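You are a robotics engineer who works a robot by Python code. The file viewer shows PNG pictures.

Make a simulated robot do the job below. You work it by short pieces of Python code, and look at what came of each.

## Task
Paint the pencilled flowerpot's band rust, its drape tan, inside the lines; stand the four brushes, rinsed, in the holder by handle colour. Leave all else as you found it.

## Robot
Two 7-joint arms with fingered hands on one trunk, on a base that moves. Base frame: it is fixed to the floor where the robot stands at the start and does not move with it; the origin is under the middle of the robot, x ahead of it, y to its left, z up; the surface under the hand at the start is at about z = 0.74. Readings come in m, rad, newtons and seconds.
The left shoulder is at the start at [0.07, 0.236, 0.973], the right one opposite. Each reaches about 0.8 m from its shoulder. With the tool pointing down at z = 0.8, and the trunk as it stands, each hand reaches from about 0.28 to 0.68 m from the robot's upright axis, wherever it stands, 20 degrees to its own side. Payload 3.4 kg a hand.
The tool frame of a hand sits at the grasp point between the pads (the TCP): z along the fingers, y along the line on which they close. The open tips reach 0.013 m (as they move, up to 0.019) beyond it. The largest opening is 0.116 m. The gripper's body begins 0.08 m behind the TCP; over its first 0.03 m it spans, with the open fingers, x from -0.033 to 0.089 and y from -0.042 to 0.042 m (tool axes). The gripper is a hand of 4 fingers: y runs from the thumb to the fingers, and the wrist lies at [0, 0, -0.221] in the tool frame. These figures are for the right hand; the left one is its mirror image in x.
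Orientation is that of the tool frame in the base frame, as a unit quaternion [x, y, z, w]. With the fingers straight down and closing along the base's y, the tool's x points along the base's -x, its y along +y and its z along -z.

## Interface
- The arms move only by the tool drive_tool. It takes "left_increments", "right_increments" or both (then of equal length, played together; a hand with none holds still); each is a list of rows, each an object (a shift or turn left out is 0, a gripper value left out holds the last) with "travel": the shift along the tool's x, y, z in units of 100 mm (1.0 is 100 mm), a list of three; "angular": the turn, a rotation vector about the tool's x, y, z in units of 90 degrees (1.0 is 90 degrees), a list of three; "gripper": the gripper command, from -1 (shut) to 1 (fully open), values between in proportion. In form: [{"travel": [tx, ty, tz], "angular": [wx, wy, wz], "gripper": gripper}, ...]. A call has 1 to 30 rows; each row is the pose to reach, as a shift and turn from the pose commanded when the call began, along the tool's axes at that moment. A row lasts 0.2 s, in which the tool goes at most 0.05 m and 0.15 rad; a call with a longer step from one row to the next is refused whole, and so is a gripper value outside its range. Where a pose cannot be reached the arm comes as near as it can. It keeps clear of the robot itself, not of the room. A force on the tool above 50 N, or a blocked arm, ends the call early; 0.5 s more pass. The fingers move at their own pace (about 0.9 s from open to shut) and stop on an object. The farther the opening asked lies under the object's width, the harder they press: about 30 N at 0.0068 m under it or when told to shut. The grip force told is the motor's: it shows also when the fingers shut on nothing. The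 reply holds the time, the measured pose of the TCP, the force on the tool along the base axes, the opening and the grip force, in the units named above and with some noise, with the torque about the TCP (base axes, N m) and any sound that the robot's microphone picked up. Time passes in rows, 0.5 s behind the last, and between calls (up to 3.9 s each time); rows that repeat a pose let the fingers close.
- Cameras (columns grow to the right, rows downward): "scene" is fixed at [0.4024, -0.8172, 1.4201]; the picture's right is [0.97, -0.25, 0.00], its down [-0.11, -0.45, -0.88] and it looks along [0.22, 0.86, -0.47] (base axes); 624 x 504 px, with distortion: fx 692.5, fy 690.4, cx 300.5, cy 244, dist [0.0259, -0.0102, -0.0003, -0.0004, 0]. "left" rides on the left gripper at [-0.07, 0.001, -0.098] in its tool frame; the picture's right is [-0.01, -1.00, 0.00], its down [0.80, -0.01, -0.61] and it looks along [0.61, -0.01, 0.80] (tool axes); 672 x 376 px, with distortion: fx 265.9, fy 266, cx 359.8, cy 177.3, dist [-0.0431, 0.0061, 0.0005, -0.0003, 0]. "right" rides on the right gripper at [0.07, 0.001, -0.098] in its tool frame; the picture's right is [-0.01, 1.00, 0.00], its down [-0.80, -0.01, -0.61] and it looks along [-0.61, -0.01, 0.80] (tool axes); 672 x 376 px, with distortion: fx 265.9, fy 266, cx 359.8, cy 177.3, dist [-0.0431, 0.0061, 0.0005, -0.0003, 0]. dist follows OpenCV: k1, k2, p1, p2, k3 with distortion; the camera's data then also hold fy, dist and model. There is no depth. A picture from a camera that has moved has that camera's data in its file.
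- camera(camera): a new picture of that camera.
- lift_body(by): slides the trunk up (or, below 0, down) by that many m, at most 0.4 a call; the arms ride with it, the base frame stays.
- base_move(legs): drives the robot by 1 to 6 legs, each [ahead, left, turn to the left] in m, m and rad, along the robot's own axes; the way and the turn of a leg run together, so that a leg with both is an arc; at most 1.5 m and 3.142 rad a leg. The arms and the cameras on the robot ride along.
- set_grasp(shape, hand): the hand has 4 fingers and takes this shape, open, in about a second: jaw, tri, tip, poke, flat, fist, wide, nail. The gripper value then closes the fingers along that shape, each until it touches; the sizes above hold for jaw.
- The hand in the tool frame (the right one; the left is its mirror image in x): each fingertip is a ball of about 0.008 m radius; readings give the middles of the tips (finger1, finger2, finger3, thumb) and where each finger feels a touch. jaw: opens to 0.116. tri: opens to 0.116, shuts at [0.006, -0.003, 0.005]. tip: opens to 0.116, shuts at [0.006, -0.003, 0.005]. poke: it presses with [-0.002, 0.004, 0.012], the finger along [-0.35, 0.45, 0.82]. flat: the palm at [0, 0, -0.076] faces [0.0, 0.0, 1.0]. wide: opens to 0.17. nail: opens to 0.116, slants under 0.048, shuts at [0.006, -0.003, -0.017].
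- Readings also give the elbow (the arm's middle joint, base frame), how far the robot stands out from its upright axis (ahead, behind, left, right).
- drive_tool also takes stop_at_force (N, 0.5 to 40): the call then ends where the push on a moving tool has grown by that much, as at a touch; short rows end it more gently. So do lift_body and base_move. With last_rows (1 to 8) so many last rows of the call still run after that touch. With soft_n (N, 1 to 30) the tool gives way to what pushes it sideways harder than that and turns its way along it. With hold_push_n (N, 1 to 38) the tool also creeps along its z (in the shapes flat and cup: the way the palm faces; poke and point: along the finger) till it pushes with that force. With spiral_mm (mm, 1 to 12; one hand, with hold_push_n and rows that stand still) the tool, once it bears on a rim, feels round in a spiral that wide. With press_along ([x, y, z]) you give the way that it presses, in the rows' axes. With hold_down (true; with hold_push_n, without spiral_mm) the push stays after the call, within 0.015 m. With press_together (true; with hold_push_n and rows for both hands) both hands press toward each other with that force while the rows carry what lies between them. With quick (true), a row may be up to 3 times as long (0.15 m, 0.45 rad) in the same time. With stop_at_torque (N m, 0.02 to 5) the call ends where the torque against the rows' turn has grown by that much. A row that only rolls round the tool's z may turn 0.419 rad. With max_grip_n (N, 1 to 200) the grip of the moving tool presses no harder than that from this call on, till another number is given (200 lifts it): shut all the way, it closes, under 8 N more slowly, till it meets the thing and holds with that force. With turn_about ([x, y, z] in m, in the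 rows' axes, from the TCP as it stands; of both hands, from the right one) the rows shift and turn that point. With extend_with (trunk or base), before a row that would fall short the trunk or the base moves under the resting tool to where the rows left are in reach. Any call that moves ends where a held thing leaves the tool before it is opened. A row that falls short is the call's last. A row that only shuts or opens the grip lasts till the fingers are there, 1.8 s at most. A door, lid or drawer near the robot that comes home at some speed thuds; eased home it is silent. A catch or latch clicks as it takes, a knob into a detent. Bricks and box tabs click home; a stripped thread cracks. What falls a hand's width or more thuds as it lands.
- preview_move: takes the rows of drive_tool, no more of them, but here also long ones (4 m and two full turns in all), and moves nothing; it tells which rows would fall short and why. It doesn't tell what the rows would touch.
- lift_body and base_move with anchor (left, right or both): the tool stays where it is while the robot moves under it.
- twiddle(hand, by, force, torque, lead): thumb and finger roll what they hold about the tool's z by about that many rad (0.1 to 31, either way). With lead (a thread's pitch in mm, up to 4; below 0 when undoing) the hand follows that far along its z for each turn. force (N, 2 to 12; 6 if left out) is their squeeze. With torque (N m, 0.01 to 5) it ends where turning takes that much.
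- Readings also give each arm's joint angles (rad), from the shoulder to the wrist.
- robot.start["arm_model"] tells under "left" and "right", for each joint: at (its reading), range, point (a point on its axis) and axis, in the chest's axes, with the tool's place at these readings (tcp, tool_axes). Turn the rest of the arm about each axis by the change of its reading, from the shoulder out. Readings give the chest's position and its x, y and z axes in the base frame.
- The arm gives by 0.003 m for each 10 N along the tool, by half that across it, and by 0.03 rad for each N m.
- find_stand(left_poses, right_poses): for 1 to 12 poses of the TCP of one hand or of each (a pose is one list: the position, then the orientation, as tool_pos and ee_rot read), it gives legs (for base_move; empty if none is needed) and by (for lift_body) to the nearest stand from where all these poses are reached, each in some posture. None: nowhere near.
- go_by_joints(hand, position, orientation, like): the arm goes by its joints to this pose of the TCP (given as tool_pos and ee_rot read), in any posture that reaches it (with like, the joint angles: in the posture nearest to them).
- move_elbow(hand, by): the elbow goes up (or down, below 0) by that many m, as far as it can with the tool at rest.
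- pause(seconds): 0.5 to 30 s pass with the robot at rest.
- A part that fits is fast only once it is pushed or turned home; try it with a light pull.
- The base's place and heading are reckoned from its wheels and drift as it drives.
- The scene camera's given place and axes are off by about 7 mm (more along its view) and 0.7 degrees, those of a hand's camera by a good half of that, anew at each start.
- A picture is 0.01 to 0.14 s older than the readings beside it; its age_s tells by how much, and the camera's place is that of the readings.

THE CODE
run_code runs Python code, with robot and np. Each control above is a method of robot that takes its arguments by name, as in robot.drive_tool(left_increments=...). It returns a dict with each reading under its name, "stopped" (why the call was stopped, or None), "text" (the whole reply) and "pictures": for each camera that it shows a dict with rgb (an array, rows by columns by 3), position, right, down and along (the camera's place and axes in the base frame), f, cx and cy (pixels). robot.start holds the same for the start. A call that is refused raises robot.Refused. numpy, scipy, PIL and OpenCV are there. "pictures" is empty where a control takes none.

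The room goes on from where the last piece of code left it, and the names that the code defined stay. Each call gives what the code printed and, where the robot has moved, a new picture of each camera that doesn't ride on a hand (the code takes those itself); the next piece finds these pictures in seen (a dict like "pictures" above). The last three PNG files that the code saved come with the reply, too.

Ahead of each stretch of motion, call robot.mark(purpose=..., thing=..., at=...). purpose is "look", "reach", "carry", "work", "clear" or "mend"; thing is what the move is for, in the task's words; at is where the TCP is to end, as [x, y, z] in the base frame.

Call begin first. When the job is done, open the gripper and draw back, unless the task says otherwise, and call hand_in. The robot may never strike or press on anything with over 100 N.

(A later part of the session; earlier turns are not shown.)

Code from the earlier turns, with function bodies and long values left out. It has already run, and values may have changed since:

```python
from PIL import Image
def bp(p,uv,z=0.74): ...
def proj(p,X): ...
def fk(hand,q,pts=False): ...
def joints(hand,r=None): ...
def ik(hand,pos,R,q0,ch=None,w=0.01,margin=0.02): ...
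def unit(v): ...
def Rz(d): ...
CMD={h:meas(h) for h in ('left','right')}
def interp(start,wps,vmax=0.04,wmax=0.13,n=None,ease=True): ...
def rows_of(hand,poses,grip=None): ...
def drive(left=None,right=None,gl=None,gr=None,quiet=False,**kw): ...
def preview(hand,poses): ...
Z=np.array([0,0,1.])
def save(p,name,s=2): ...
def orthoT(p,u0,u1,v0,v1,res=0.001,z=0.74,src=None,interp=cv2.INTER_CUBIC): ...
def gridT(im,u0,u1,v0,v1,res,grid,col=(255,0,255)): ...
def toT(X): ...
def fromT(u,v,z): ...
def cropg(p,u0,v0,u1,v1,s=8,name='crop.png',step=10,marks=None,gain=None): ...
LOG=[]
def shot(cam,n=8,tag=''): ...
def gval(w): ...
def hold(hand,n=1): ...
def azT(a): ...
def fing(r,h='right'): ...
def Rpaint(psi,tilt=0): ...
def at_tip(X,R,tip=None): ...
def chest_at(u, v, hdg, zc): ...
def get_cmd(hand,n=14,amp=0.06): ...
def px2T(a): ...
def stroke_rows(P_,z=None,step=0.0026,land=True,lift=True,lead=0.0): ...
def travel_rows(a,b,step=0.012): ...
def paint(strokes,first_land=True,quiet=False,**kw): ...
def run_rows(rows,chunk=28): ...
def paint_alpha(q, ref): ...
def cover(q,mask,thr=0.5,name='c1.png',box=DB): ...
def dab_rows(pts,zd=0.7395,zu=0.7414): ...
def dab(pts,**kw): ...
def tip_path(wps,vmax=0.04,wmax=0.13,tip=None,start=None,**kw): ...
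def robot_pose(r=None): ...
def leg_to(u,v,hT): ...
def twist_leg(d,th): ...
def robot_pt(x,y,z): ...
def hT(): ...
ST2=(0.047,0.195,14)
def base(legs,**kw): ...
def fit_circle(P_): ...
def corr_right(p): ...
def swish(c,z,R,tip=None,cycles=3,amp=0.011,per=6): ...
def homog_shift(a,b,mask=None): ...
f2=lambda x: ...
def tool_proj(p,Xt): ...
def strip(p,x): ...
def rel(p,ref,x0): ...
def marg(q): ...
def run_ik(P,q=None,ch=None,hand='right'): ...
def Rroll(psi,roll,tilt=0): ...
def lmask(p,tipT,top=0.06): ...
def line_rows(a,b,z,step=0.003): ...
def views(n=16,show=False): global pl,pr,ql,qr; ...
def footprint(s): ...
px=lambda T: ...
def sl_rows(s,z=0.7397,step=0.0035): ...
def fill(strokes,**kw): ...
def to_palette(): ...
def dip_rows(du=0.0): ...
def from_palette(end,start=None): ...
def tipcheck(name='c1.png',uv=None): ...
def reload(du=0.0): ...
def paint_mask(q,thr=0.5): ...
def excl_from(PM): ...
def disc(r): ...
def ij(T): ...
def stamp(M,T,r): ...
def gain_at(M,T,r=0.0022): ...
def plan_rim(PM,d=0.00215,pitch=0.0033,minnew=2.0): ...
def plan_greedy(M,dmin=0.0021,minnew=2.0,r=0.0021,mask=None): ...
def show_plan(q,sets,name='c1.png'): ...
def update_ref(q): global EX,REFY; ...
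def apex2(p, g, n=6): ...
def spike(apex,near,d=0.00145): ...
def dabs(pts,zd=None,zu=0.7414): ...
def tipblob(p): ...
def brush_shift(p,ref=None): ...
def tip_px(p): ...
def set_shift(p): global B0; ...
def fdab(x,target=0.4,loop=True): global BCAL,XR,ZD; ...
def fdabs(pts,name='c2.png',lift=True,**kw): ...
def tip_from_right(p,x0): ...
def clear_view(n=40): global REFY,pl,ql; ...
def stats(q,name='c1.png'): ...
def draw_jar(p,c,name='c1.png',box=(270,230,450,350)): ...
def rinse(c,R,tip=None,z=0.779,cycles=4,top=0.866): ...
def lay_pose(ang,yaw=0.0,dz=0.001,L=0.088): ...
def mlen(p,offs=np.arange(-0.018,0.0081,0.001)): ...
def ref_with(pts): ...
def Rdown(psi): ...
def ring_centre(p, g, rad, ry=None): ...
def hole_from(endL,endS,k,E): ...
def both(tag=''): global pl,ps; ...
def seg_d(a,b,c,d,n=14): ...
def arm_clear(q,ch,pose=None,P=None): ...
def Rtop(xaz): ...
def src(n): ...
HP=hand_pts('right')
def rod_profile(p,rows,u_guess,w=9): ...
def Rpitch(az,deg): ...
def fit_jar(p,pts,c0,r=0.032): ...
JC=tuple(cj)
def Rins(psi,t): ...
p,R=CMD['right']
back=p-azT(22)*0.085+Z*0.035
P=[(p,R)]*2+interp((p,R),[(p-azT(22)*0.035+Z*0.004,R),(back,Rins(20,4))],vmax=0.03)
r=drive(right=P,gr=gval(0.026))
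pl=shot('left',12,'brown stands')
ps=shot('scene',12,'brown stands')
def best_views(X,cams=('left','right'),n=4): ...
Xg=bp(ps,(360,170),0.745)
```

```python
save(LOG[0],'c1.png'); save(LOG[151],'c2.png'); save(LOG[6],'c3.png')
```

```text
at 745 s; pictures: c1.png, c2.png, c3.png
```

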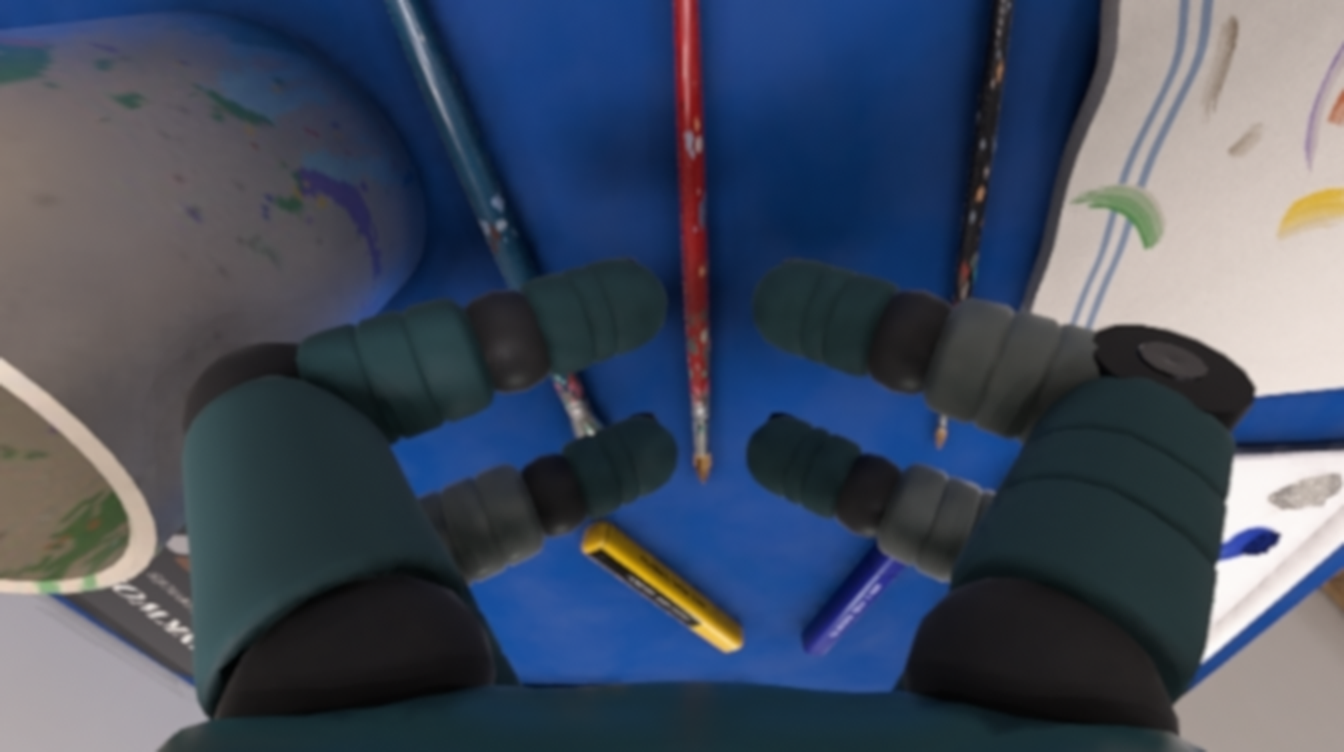

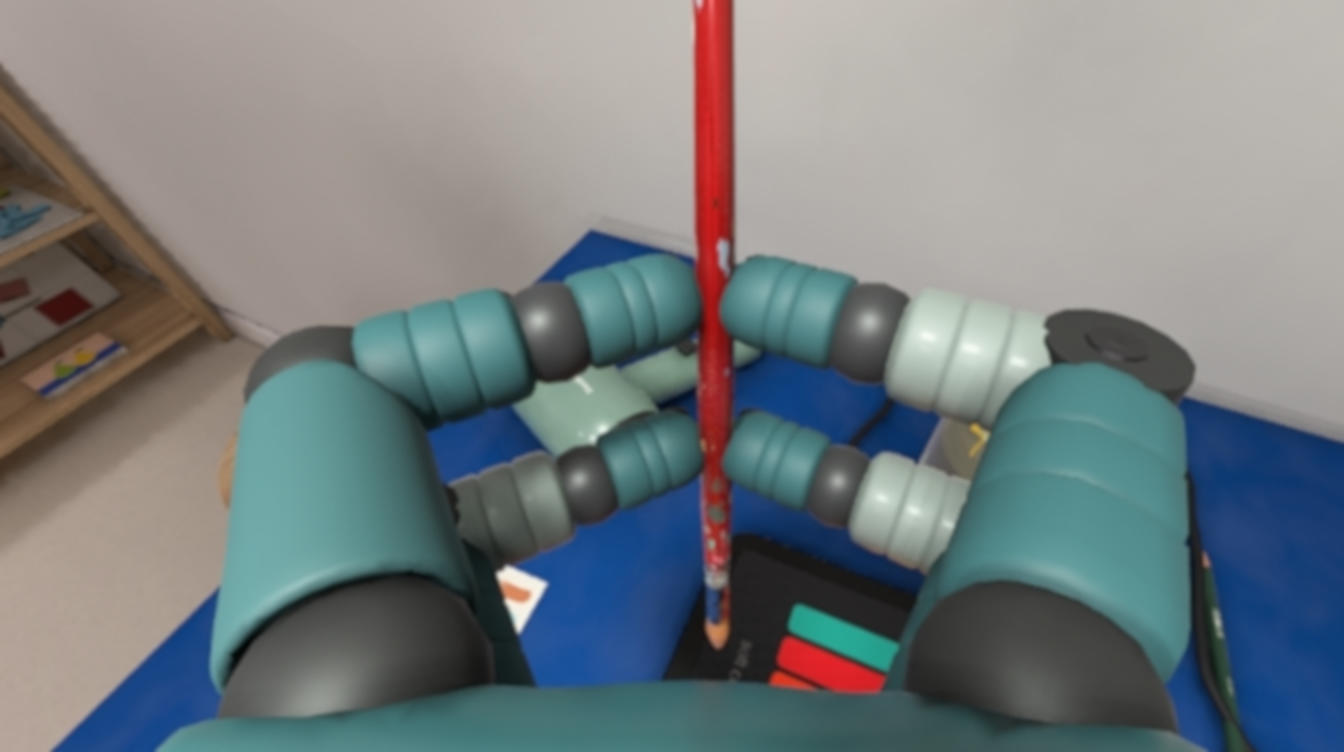

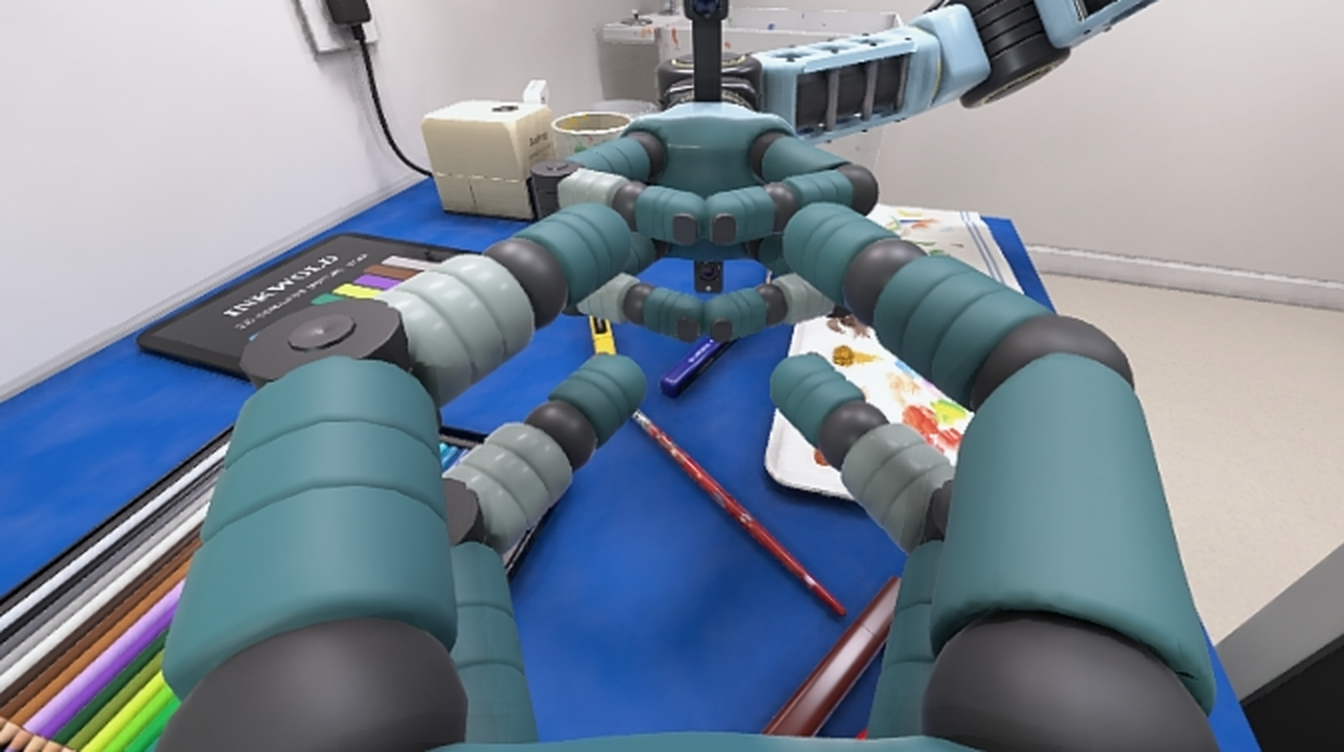

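```python
box=(0.40,0.76,-0.42,0.02)
Image.fromarray(gridT(orthoT(corr_right(LOG[0]),*box,res=0.0004,z=0.744),*box,0.0004,0.05)).save('c1.png')
print('red pick q',LOG[0]['read']['right_joint angles'],LOG[0]['read']['robot x, y, heading'],LOG[0]['read']['chest position'])
ch=chest_at(0.047,0.195,14-14.2,1.19); q0=joints('right'); pc_,Rc_=fk('right',q0); st=(ch[0]+ch[1]@pc_,ch[1]@Rc_); print(toT(st[0]))
def Rgen(az,pitch,roll): return Rpaint(az,pitch)@Rz(roll)   # roll 0: camera on top
Rk=Rtop(-84.5)
wps=[(fromT(0.60,-0.02,0.93),Rgen(0,25,-110)),(fromT(0.57,-0.12,0.93),Rgen(-15,55,-45)),(fromT(0.52,-0.21,0.925),Rgen(-28,75,10)),(fromT(0.478,-0.27,0.91),Rk)]
P=interp(st,wps,wmax=0.145); q=q0
for i,(p,R) in enumerate(P):
    q,e1,e2=ik('right',p,R,q,ch)
    if i%5==0 or i==len(P)-1: print(i,np.round(toT(p),2),np.round(q,2),round(e1,3),round(e2,2))
ch=chest_at(0.047,0.195,14-14.2,1.10)
for p,R in [(fromT(0.478,-0.27,0.82),Rk),(fromT(0.478,-0.27,0.732),Rk),(fromT(0.52,-0.2,0.75),Rtop(-30)),(fromT(0.564,-0.118,0.74),Rtop(26))]:
    q,e1,e2=ik('right',p,R,q,ch); print(np.round(toT(p),2),np.round(q,2),round(e1,3),round(e2,2))
```

```text
red pick q [1.365, 1.23, -1.569, 1.662, 1.484, -1.384, -2.416] [-0.002, -0.0006, -0.002] [0.0029, -0.0006, 1.0924]
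[0.6206 0.0565 0.9106]
0 [0.62 0.05 0.91] [-0.36  0.01  0.11  1.94 -1.05  0.1  -0.39] 0.0 0.0
5 [0.61 0.01 0.92] [-0.42  0.2   0.02  2.18 -0.51 -0.48 -0.16] 0.0 0.0
10 [ 0.6  -0.03  0.93] [-0.34  0.13  0.17  2.34 -0.08 -0.95  0.03] 0.0 0.0
15 [ 0.58 -0.08  0.93] [-0.1  -0.11  0.35  2.35 -0.14 -1.37  0.34] 0.0 0.0
20 [ 0.56 -0.13  0.93] [ 0.22 -0.17  0.61  2.26 -0.21 -1.75  0.68] 0.0 0.0
25 [ 0.53 -0.18  0.93] [ 0.44 -0.15  0.81  2.16 -0.42 -1.93  1.08] 0.0 0.0
30 [ 0.5  -0.23  0.92] [ 0.73 -0.09  1.08  1.98 -0.73 -1.99  1.41] 0.0 0.0
34 [ 0.48 -0.27  0.91] [ 0.88  0.02  1.25  1.81 -0.92 -1.99  1.71] 0.0 0.0
[ 0.48 -0.27  0.82] [ 0.88  0.02  1.25  1.81 -0.92 -1.99  1.71] 0.0 0.0
[ 0.48 -0.27  0.73] [ 0.79 -0.03  1.38  1.7  -0.8  -1.78  1.78] 0.0 0.0
[ 0.52 -0.2   0.75] [ 0.67 -0.13  1.1   1.75 -0.69 -1.9   1.11] 0.0 0.0
[ 0.56 -0.12  0.74] [ 0.56 -0.17  0.81  1.67 -0.54 -1.93  0.48] 0.0 0.0
at 745 s; pictures: c1.png
```

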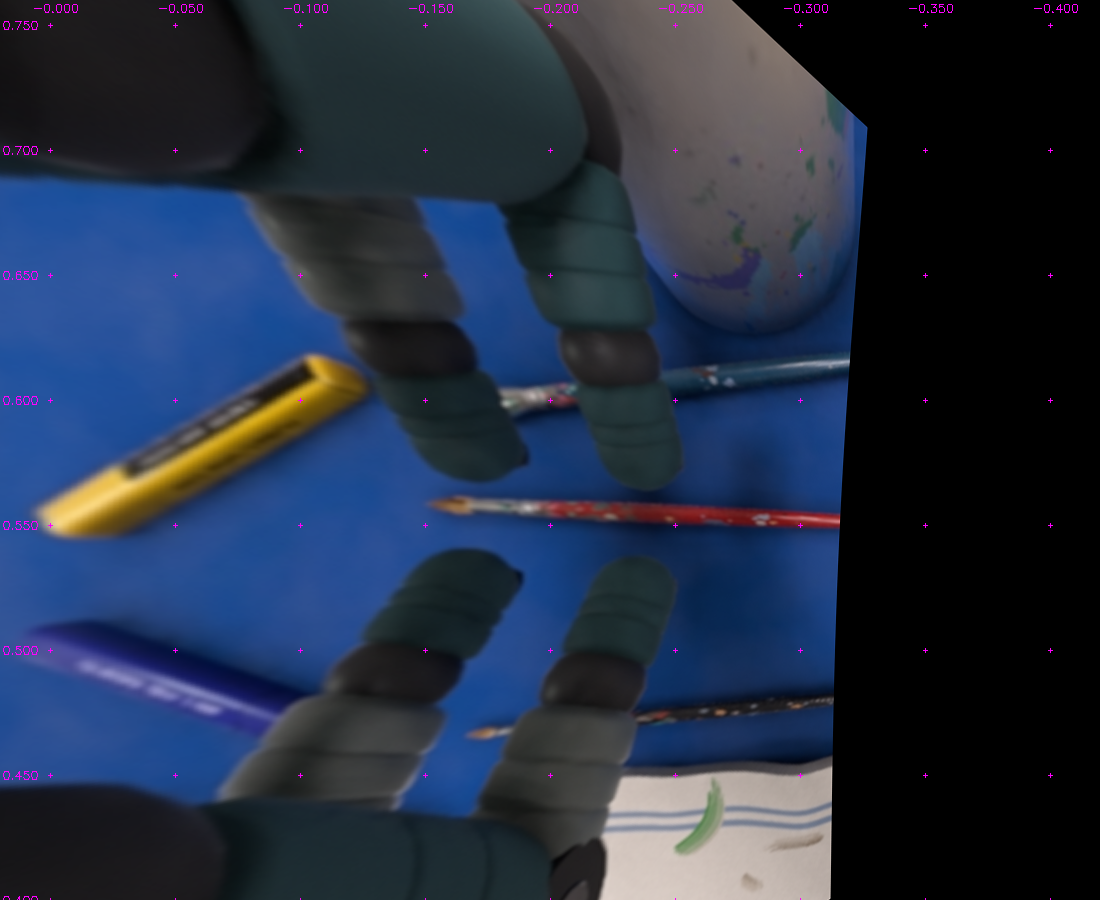

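```python
ch=chest_at(0.047,0.195,14-14.2,1.19)
wps=[(fromT(0.60,-0.03,0.90),Rgen(0,25,-110)),(fromT(0.57,-0.12,0.87),Rgen(-15,55,-45)),(fromT(0.52,-0.21,0.83),Rgen(-28,75,10)),(fromT(0.478,-0.27,0.79),Rk)]
P=interp(st,wps,wmax=0.145); q=q0
for i,(p,R) in enumerate(P):
    q,e1,e2=ik('right',p,R,q,ch); J=fk('right',q,True)[2]@ch[1].T+ch[0]
    if i%5==0 or i==len(P)-1: print(i,np.round(toT(p),2),np.round(q,2),round(e1,3),'elb',np.round(toT(J[3]),2),'low',(p[2]+HP[:,:3]@R[2]-HP[:,3]).min().round(3))
for p,R in [(fromT(0.478,-0.27,0.732),Rk),(fromT(0.52,-0.2,0.75),Rtop(-30)),(fromT(0.564,-0.118,0.74),Rtop(26))]:
    q,e1,e2=ik('right',p,R,q,ch); print(np.round(toT(p),2),np.round(q,2),round(e1,3),round(e2,2))
ch3=chest_at(0.102,0.452,77-14.2,1.19)
for az in (75,85,95):
    q=np.array([0.79,0.28,0.4,0.92,1.23,-1.0,0.28]); p,R=at_tip(fromT(*JC,0.781),Rpaint(az,8),np.array([-0.10,0,-0.018])); q,e1,e2=ik('right',p,R,q,ch3); print(az,np.round(q,2),round(e1,4))
```

```text
0 [0.62 0.05 0.91] [-0.36  0.01  0.12  1.93 -1.05  0.11 -0.4 ] 0.0 elb [ 0.1  -0.04  0.92] low 0.813
5 [0.61 0.01 0.9 ] [-0.43  0.18  0.04  2.13 -0.54 -0.41 -0.14] 0.0 elb [ 0.1  -0.09  0.93] low 0.84
10 [ 0.6  -0.04  0.9 ] [-0.39  0.16  0.18  2.26 -0.09 -0.82  0.07] 0.0 elb [ 0.11 -0.08  0.93] low 0.853
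15 [ 0.58 -0.08  0.88] [-0.2  -0.11  0.35  2.26 -0.12 -1.19  0.38] 0.0 elb [ 0.14 -0.01  0.92] low 0.855
20 [ 0.56 -0.13  0.87] [ 0.07 -0.2   0.61  2.17 -0.15 -1.53  0.73] 0.0 elb [0.2  0.03 0.92] low 0.861
25 [ 0.53 -0.18  0.84] [ 0.28 -0.22  0.85  2.05 -0.31 -1.68  1.16] 0.0 elb [0.25 0.04 0.93] low 0.842
30 [ 0.5  -0.23  0.81] [ 0.47 -0.12  1.09  1.84 -0.45 -1.77  1.61] 0.0 elb [0.3  0.02 0.95] low 0.819
34 [ 0.48 -0.27  0.79] [ 0.57  0.01  1.25  1.64 -0.56 -1.8   1.95] 0.0 elb [ 0.33 -0.01  0.97] low 0.799
[ 0.48 -0.27  0.73] [ 0.53  0.    1.31  1.49 -0.51 -1.64  1.99] 0.0 0.0
[ 0.52 -0.2   0.75] [ 0.41 -0.05  0.99  1.56 -0.38 -1.74  1.33] 0.0 0.0
[ 0.56 -0.12  0.74] [ 0.35 -0.03  0.66  1.47 -0.23 -1.73  0.7 ] 0.0 0.0
75 [ 0.62  0.03  0.54  0.84  1.3  -0.38 -0.08] 0.0
85 [ 0.68  0.12  0.56  0.71  1.35 -0.59 -0.16] 0.0
95 [ 0.84  0.25  0.59  0.39  1.41 -0.79 -0.33] 0.0
at 745 s; pictures: none, as the robot has not moved
```

```python
robot.mark(purpose='reach',thing='black brush',at=fromT(0.479,-0.265,0.732).round(3).tolist())
r=base([twist_leg(*leg_to(*ST2))]); CMD['right']=get_cmd('right')[:2]
wps[-1]=(fromT(0.479,-0.265,0.795),Rk)
P=interp(CMD['right'],wps,wmax=0.145); print(len(P),run_ik(P)); print(preview('right',P[:30])[:300]); print(preview('right',P[::2])[:300])
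```

```text
t 747.2 stopped None
  left [0.5794 0.2658 0.9952] dp mm [1.3 0.1 0.3] drot [0.    0.002 0.002] F [-0.3, 0.2, -0.1] w 0.1157 gf 0.0 q [0.051, 0.639, -0.264, 1.909, 2.028, -0.75, 0.25]
  right [ 0.6199 -0.0919  0.9109] dp mm [-2.9  4.7  1.4] drot [ 0.001  0.    -0.003] F [-0.4, 0.0, 0.1] w 0.0258 gf 0.0 q [-0.351, -0.009, 0.133, 1.92, -1.08, 0.164, -0.445]
robot T [0.05   0.1962 0.    ] heading 14.429183118052329 [0.0963, 0.1787, 1.1911]
35 (array([ 0.5631,  0.0005,  1.2516,  1.6666, -0.5514, -1.8212,  1.9458]), 0.17, np.float64(0.0), np.float64(0.12))
right hand would fall short: row 24, 25, 26, 27, 28, 29, 30 (row 24: joint 1, 5 at its end (1 is at the shoulder); short by 0.004 m and 2.199 rad; another posture of the arm reaches the last pose; with extend_with the robot looks for a place from which the rows are in reach)
right fingertips at the 
right hand would fall short: row 13, 14, 15, 16, 17, 18 (row 13: joint 1, 5 at its end (1 is at the shoulder); short by 0.01 m and 2.217 rad; another posture of the arm reaches the last pose; with extend_with the robot looks for a place from which the rows are in reach)
right fingertips at the last
at 747 s; pictures: scene
```

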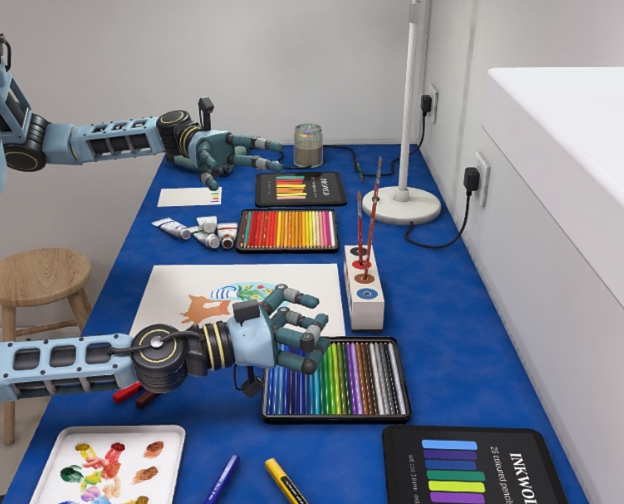

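```python
def preview_u(hand,poses):
    rows=rows_of(hand,poses); prev=np.zeros(3)
    for rw in rows:
        a=np.array(rw['angular']); n=np.linalg.norm(a)
        if n>1e-6:
            c=[a,a-4*a/n]; a=min(c,key=lambda x:np.linalg.norm(x-prev))
        rw['angular']=a.tolist(); prev=a
    return robot.preview_move(**{hand+'_increments':rows})['text']
print(preview_u('right',P[::2]+[(fromT(0.479,-0.265,0.732),Rk)])[:300])
```

```text
every row is in reach
right fingertips at the last pose, as now bent (base frame): [[0.376, -0.39, 0.749], [0.382, -0.353, 0.75], [0.422, -0.359, 0.75], [0.417, -0.397, 0.75]]
at 747 s; pictures: scene
```

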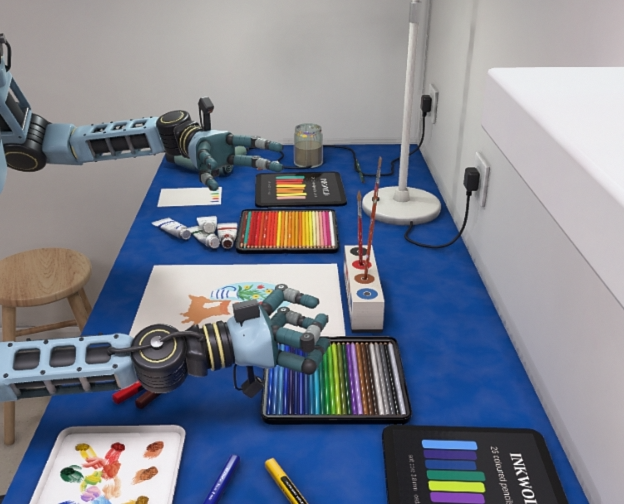

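```python
r=drive(right=P,gr=gval(0.016)); print(toT(r['right_elbow']))
pr=shot('right',10,'black pre'); save(pr,'r.png')
box=(0.40,0.72,-0.42,0.02)
Image.fromarray(gridT(orthoT(corr_right(pr),*box,res=0.0004,z=0.743),*box,0.0004,0.05)).save('c1.png')
```

```text
t 755.9 stopped None
  right [ 0.3992 -0.3748  0.7946] dp mm [-0.2 -0.4 -0.4] drot [0.003 0.003 0.002] F [0.3, 0.1, -0.9] w 0.016 gf 0.1 q [0.557, 0.005, 1.248, 1.672, -0.541, -1.833, 1.944]
[ 0.3295 -0.0044  0.9627]
at 756 s; pictures: scene, r.png, c1.png
```

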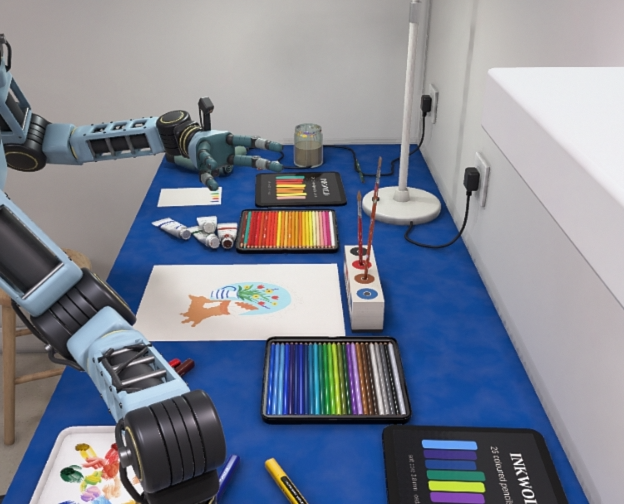

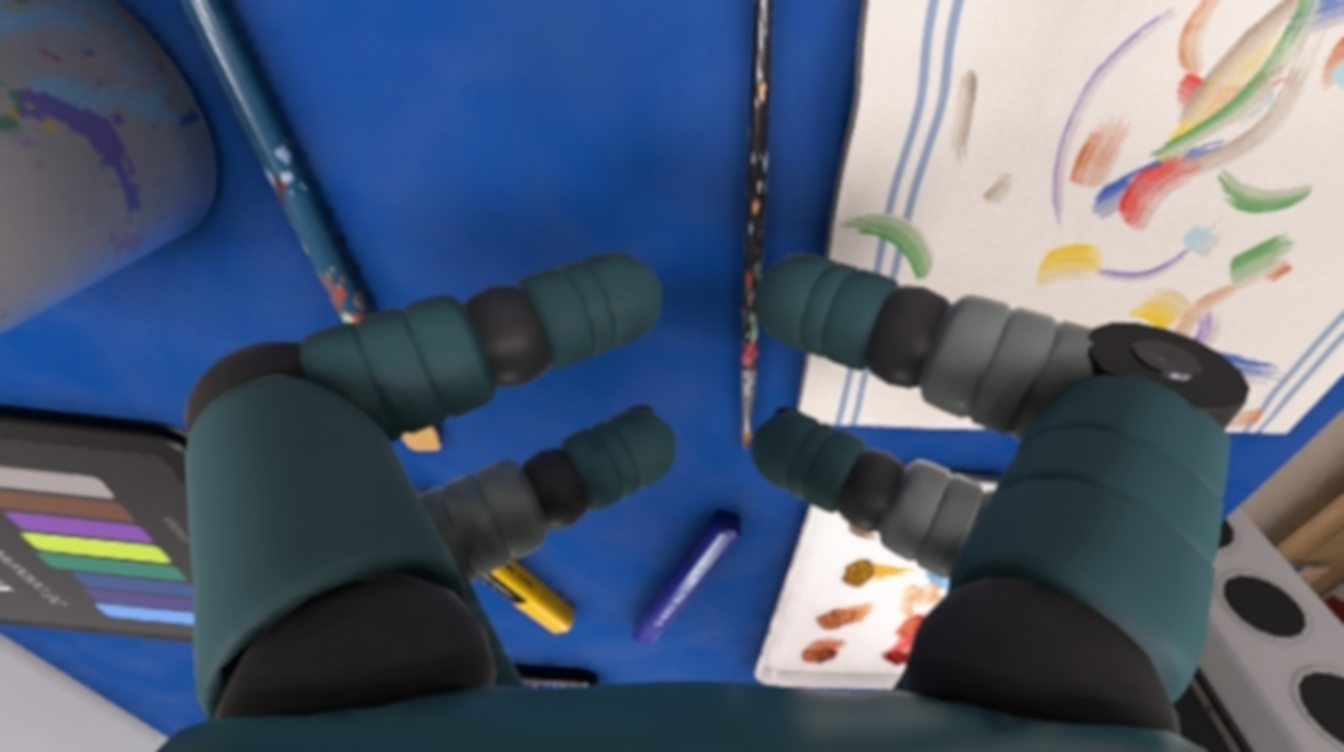

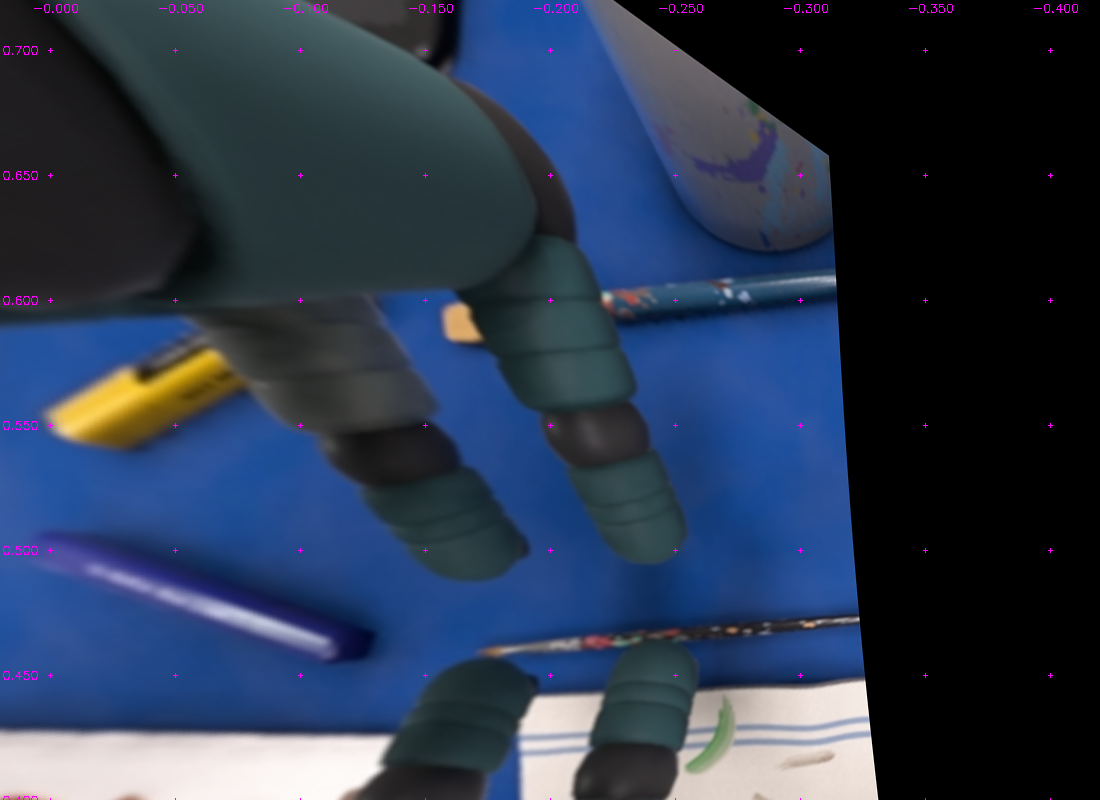

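```python
def rod_dark(p,rows,u_guess,w=9):
    f=p['rgbf']; out=[]
    for r_ in rows:
        u0=int(round(u_guess(r_))); a=f[r_-2:r_+3,u0-w:u0+w+1].mean(0); s=a[:,2]-a[:,0]; bg=np.linspace(s[:2].mean(),s[-2:].mean(),2*w+1); s=np.clip((bg-s)/bg,0,1)
        m=s*(s>0.3); out.append((r_,(m*np.arange(-w,w+1)).sum()/m.sum()+u0,s.sum()))
    return np.array(out)
pc=corr_right(pr); pf=rod_dark(pr,range(6,130,12),lambda r_:381-r_*7.5/215,w=9)
X=toT(bp(pc,pf[:,[1,0]],0.7428)); tk=toT(bp(pc,(373.3,223),0.742)); A=np.vstack([X[:,:2],toT(bp(pc,[(373.8,200),(374.5,178)],0.7428))[:,:2]])
c=A.mean(0); d=np.linalg.svd(A-c)[2][0]; d*=-np.sign(d[1]); kaz=float(np.degrees(np.arctan2(d[1],d[0]))); print('tip',tk,'az',kaz,np.round((A-c)@np.array([-d[1],d[0]])*1000,1))
dep=(fromT(*X.T[:,:,None])-pc['position'])@pc['along']
print([(int(np.linalg.norm(x[:2]-tk[:2])*1000),float(round(w*z/266*1000,1))) for x,w,z in zip(X,pf[:,2],dep)])
gk=c+d*((tk[:2]-c)@d+0.083); RK=Rtop(kaz); print(gk)
robot.mark(purpose='reach',thing='black brush',at=fromT(*gk,0.731).round(3).tolist())
r=drive(right=interp(CMD['right'],[(fromT(*gk,0.755),RK),(fromT(*gk,0.740),RK)],vmax=0.02),gr=gval(0.0125))
pr=shot('right',10,'black hover'); save(pr,'r.png'); print(np.round(rod_dark(pr,[10,50,90,150,190,270],lambda r_:353+r_*4.5/312,w=14),1).tolist())
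```

```text
tip [ 0.4584 -0.1711  0.742 ] az -84.84816515032601 [-0.   0.1  0.  -0.2  0.  -0.  -0.  -0.   0.1 -0.1  0.  -0.1  0.1]
[(150, 4.3), (145, 4.4), (140, 4.6), (134, 5.0), (128, 4.9), (122, 5.0), (116, 5.1), (109, 5.4), (102, 5.7), (95, 5.4), (87, 5.7)]
[ 0.4663 -0.2537]
t 757.1 stopped None
  right [ 0.3906 -0.358   0.7389] dp mm [ 0.8  2.3 -1.1] drot [ 0.004  0.001 -0.001] F [1.1, -0.3, -0.2] w 0.0118 gf 0.0 q [0.497, -0.065, 1.309, 1.623, -0.497, -1.688, 1.967]
[[10.0, 349.9, 15.8], [50.0, 350.8, 15.4], [90.0, 352.3, 13.5], [150.0, 354.2, 13.0], [190.0, 354.5, 10.6], [270.0, 356.9, 8.4]]
at 757 s; pictures: scene, r.png
```

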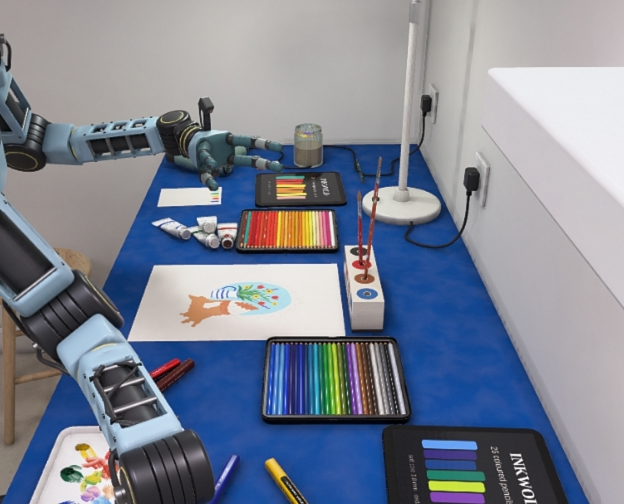

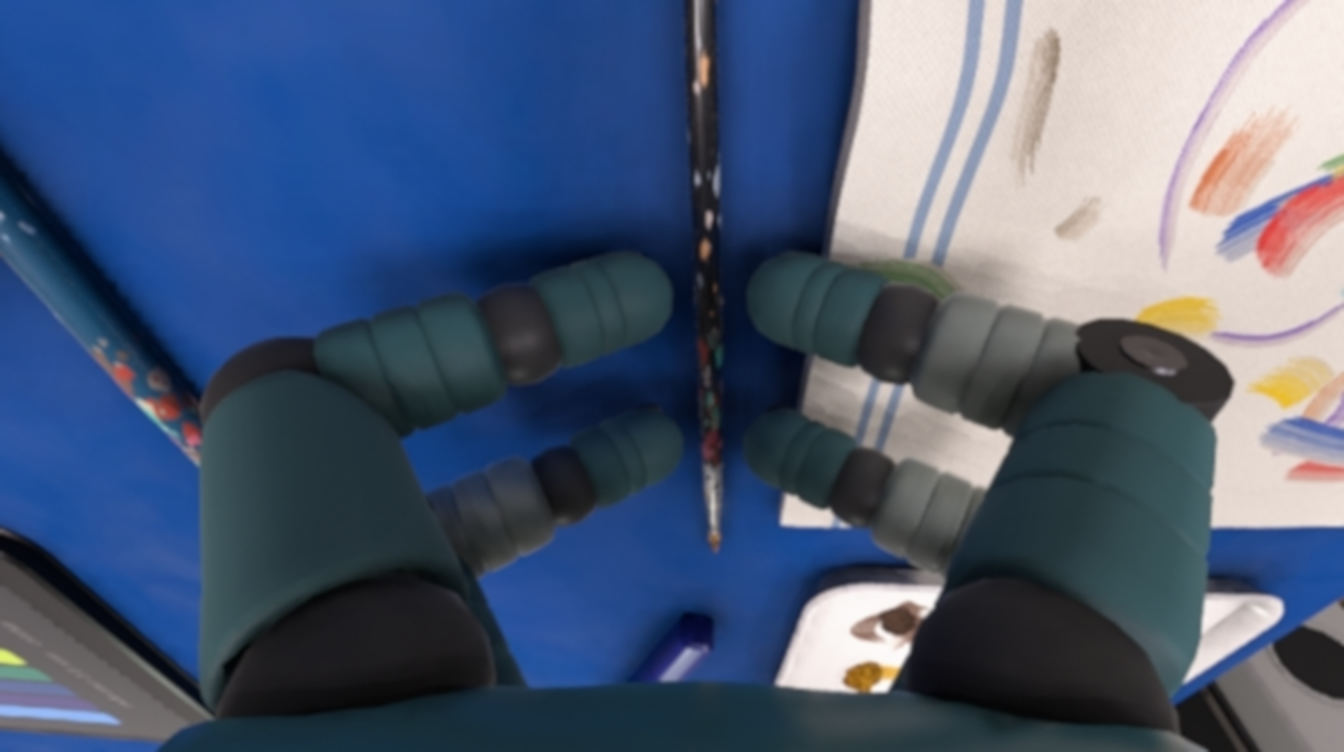

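```python
p,R=CMD['right']; p2=p.copy(); p2[2]=0.7330
r=drive(right=[(p2,RK)]*5,hold_push_n=3,quiet=True); fing(r)
r=drive(right=hold('right',6),gr=-1,hold_push_n=3,max_grip_n=12); fing(r)
pr0=shot('right',6,'black shut')
robot.mark(purpose='carry',thing='black brush',at=fromT(0.55,-0.12,0.745).round(3).tolist())
p,R=CMD['right']
r=drive(right=[(p+Z*0.006,RK),(p+Z*0.013,RK),(p+Z*0.020,RK)],gr=-1); fing(r)
pr=shot('right',6,'black lift'); 
Image.fromarray(np.hstack([cropg(x,290,0,420,350,s=3,name='a.png',step=0) for x in (pr0,pr)])).save('c1.png')
```

```text
w 0.0132 gf 0.0 meanF [-0.01, 0.3, 1.92] 
  tips [[0.019, 0.0135, -0.0182], [-0.0196, 0.0136, -0.0181], [-0.0192, -0.0148, -0.0176], [0.0189, -0.014, -0.0187]] 
  touch [[0.019, 0.011, -0.0087], [-0.0169, 0.0119, -0.0081], None, None]
t 759.7 stopped None
  right [ 0.3892 -0.3594  0.7317] dp mm [0.4 0.2 0. ] drot [0. 0. 0.] F [0.1, -0.6, 3.4] w 0.0 gf 5.1 q [0.494, -0.065, 1.316, 1.6, -0.492, -1.662, 1.972]
  w 0.0 gf 5.1 meanF [-0.3, -0.06, 2.83] 
  tips [[0.0188, 0.0068, -0.0186], [-0.0189, 0.0061, -0.0186], [-0.0191, -0.0075, -0.0186], [0.0179, -0.0065, -0.0179]] 
  touch [[0.0203, 0.0036, -0.0122], [-0.0175, 0.002, -0.0121], [-0.0192, -0.0029, -0.0122], [0.0177, -0.0024, -0.013]]
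t 760.9 stopped None
  right [ 0.3896 -0.3598  0.7508] dp mm [ 0.4 -0.4 -0.9] drot [-0.004  0.002 -0.001] F [0.0, -0.4, 0.2] w 0.0 gf 12.3 q [0.506, -0.068, 1.299, 1.651, -0.511, -1.709, 1.963]
  w 0.0 gf 12.3 meanF None 
  tips [[0.0185, 0.0047, -0.0195], [-0.019, 0.0052, -0.0189], [-0.0192, -0.0066, -0.0185], [0.0179, -0.0065, -0.0179]] 
  touch [[0.0194, 0.0006, -0.0126], [-0.0172, 0.0016, -0.0125], [-0.0198, -0.0048, -0.0109], [0.0186, -0.0032, -0.0108]]
at 761 s; pictures: scene, a.png, c1.png
```

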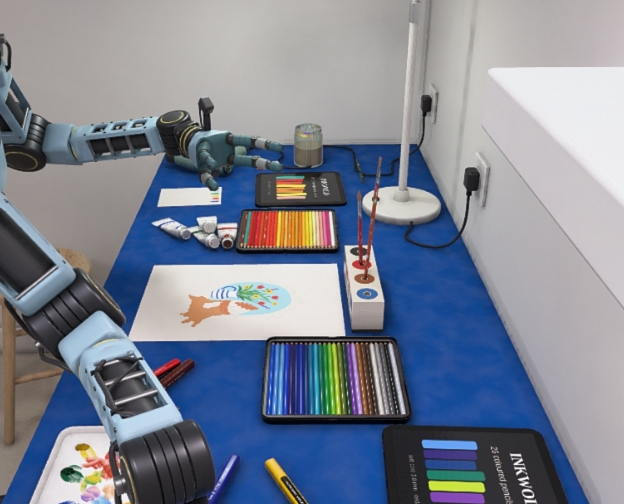

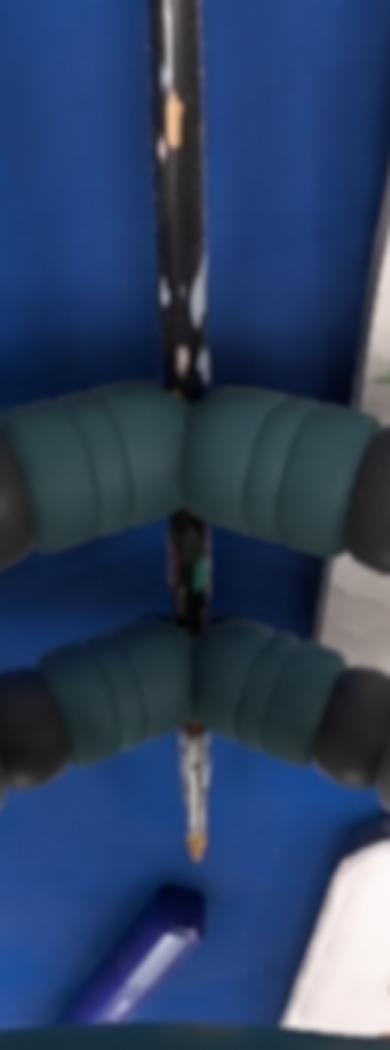

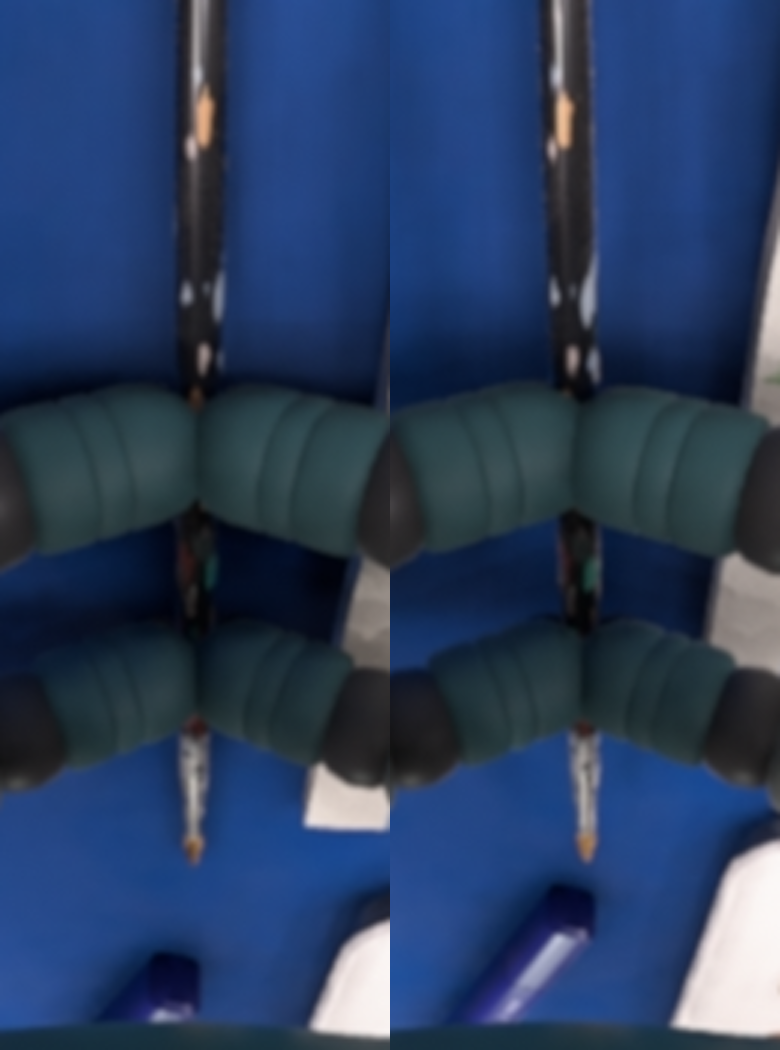

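```python
p0_=corr_right(LOG[0]); pk=corr_right([p_ for p_ in LOG if p_['tag']=='black pre'][-1])
n0=toT(bp(p0_,(299,270),0.749)); f0=toT(bp(p0_,(364,318),0.749)); f1=toT(bp(pk,(281,309),0.749)); print(n0,f0,f1)
md=unit((f0-n0)[:2]); maz=np.degrees(np.arctan2(md[1],md[0])); mn=n0[:2]+np.array([-0.007,-0.003]); restY=mn+md*0.025; raz=maz-90; rd=np.array([np.cos(np.radians(raz)),np.sin(np.radians(raz))]); print(restY,raz)
g3=restY-rd*0.062; RR=Rpitch(raz,5.0)
P=interp(CMD['right'],[(fromT(0.475,-0.235,0.759),Rtop(-70)),(fromT(*g3,0.757),RR)],vmax=0.03,wmax=0.145); print(len(P),run_ik(P))
r=drive(right=P,gr=-1); fing(r)
pr1=pr; pr=shot('right',8,'black over rest'); save(pr,'r.png')
Image.fromarray(np.hstack([cropg(x,320,0,390,320,s=3,name='a.png',step=0) for x in (pr0,pr1,pr)])).save('c1.png')
```

```text
[ 0.6066 -0.1199  0.749 ] [ 0.5528 -0.0262  0.749 ] [ 0.5452 -0.0308  0.749 ]
[ 0.5871 -0.1012] 29.862657010647553
15 (array([ 0.2056, -0.053 ,  0.7204,  1.716 , -0.1059, -1.7865,  0.5654]), 0.22, np.float64(0.0), np.float64(0.1))
t 764.5 stopped None
  right [ 0.484  -0.2574  0.7552] dp mm [-0.6  1.5 -1.8] drot [-0.001  0.004  0.006] F [0.7, -0.7, -0.1] w 0.0 gf 11.9 q [0.208, -0.058, 0.728, 1.712, -0.112, -1.784, 0.553]
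  w 0.0 gf 11.9 meanF None 
  tips [[0.0188, 0.0042, -0.0203], [-0.0186, 0.0037, -0.021], [-0.0195, -0.006, -0.0193], [0.0195, -0.0064, -0.0197]] 
  touch [[0.0174, -0.0001, -0.0142], [-0.0179, 0.0008, -0.014], [-0.0179, -0.0031, -0.0134], [0.0159, -0.0027, -0.0127]]
at 764 s; pictures: scene, r.png, a.png, c1.png
```

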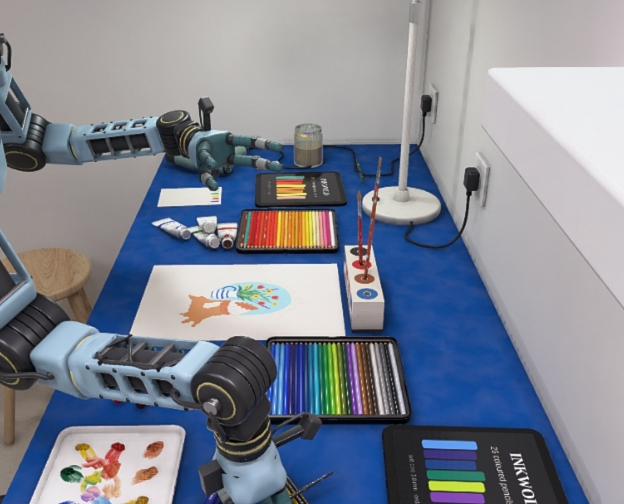

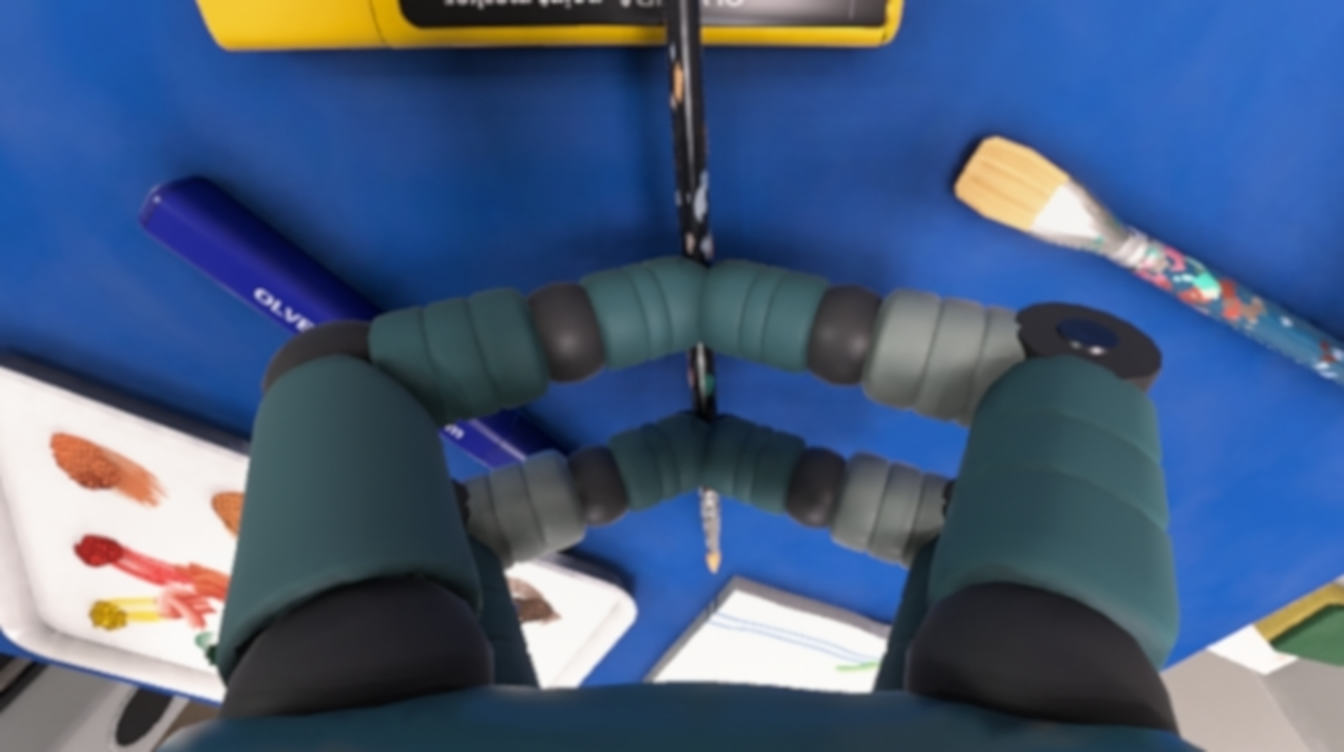

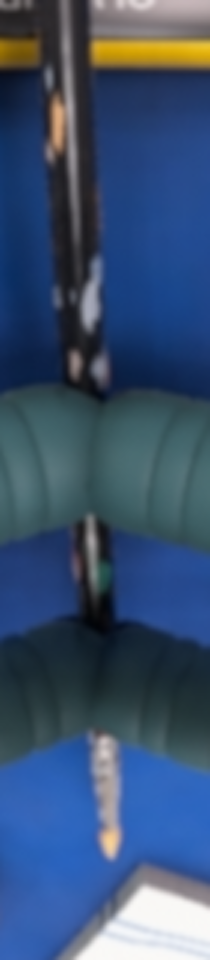

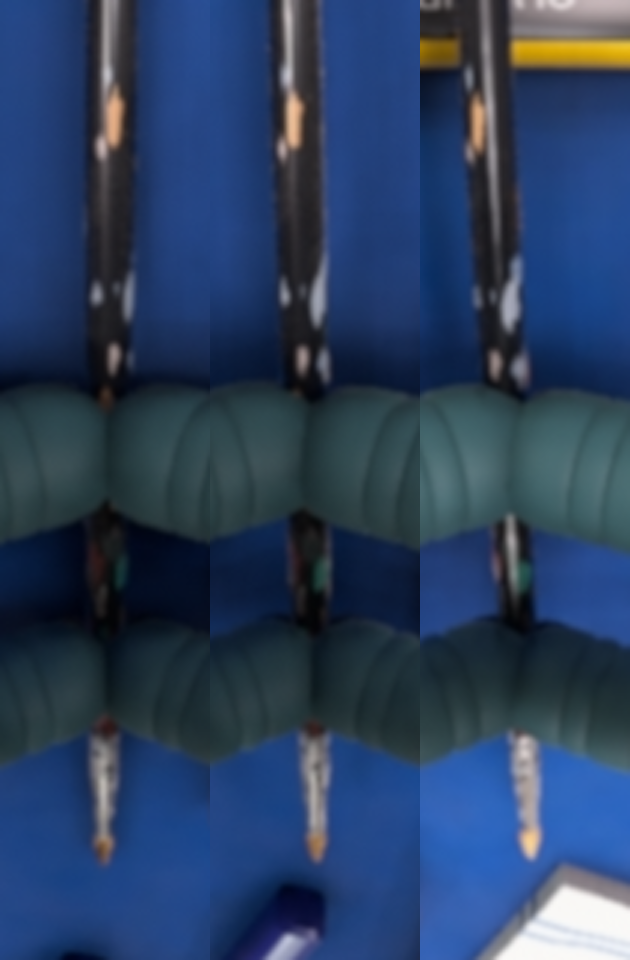

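```python
RR=Rpitch(raz,6.2); p=fromT(*g3,0.7412)
r=drive(right=interp(CMD['right'],[(p,RR)],n=3)+[(p,RR)],gr=-1); fing(r)
pr2=shot('right',8,'black down')
robot.mark(purpose='reach',thing='black brush',at=fromT(*(g3+rd*0.017),0.734).round(3).tolist())
p2=fromT(*(g3+rd*0.017),0.7372)+RR@np.array([0,-0.001,0])
r=drive(right=[(p,RR)]*2+interp((p,RR),[(p2,RR)],n=3),gr=gval(0.0145)); fing(r)
pr=shot('right',12,'black rest open'); save(pr,'r.png')
Image.fromarray(np.hstack([cropg(x,320,0,390,320,s=3,name='a.png',step=0) for x in (pr0,pr2,pr)])).save('c1.png')
```

```text
t 765.8 stopped None
  right [ 0.4847 -0.2574  0.7388] dp mm [ 0.1  1.5 -2.4] drot [-0.001 -0.001  0.006] F [-0.2, 0.3, -0.8] w 0.0 gf 4.6 q [0.19, -0.066, 0.745, 1.682, -0.086, -1.717, 0.543]
  w 0.0 gf 4.6 meanF None 
  tips [[0.0188, 0.0042, -0.0203], [-0.0186, 0.0037, -0.021], [-0.0195, -0.006, -0.0193], [0.0193, -0.006, -0.017]] 
  touch [None, None, None, [0.0163, -0.0025, -0.013]]
t 768.1 stopped None
  right [ 0.5002 -0.2521  0.736 ] dp mm [-0.5  1.3 -1.2] drot [-0.001 -0.001  0.006] F [-0.7, -0.5, -0.6] w 0.014 gf 0.1 q [0.225, -0.063, 0.724, 1.63, -0.105, -1.695, 0.567]
  w 0.014 gf 0.1 meanF None 
  tips [[0.0196, 0.0152, -0.0182], [-0.0196, 0.0147, -0.0173], [-0.0181, -0.0156, -0.0175], [0.019, -0.0147, -0.0167]] 
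  touch None
at 768 s; pictures: scene, r.png, a.png, c1.png
```

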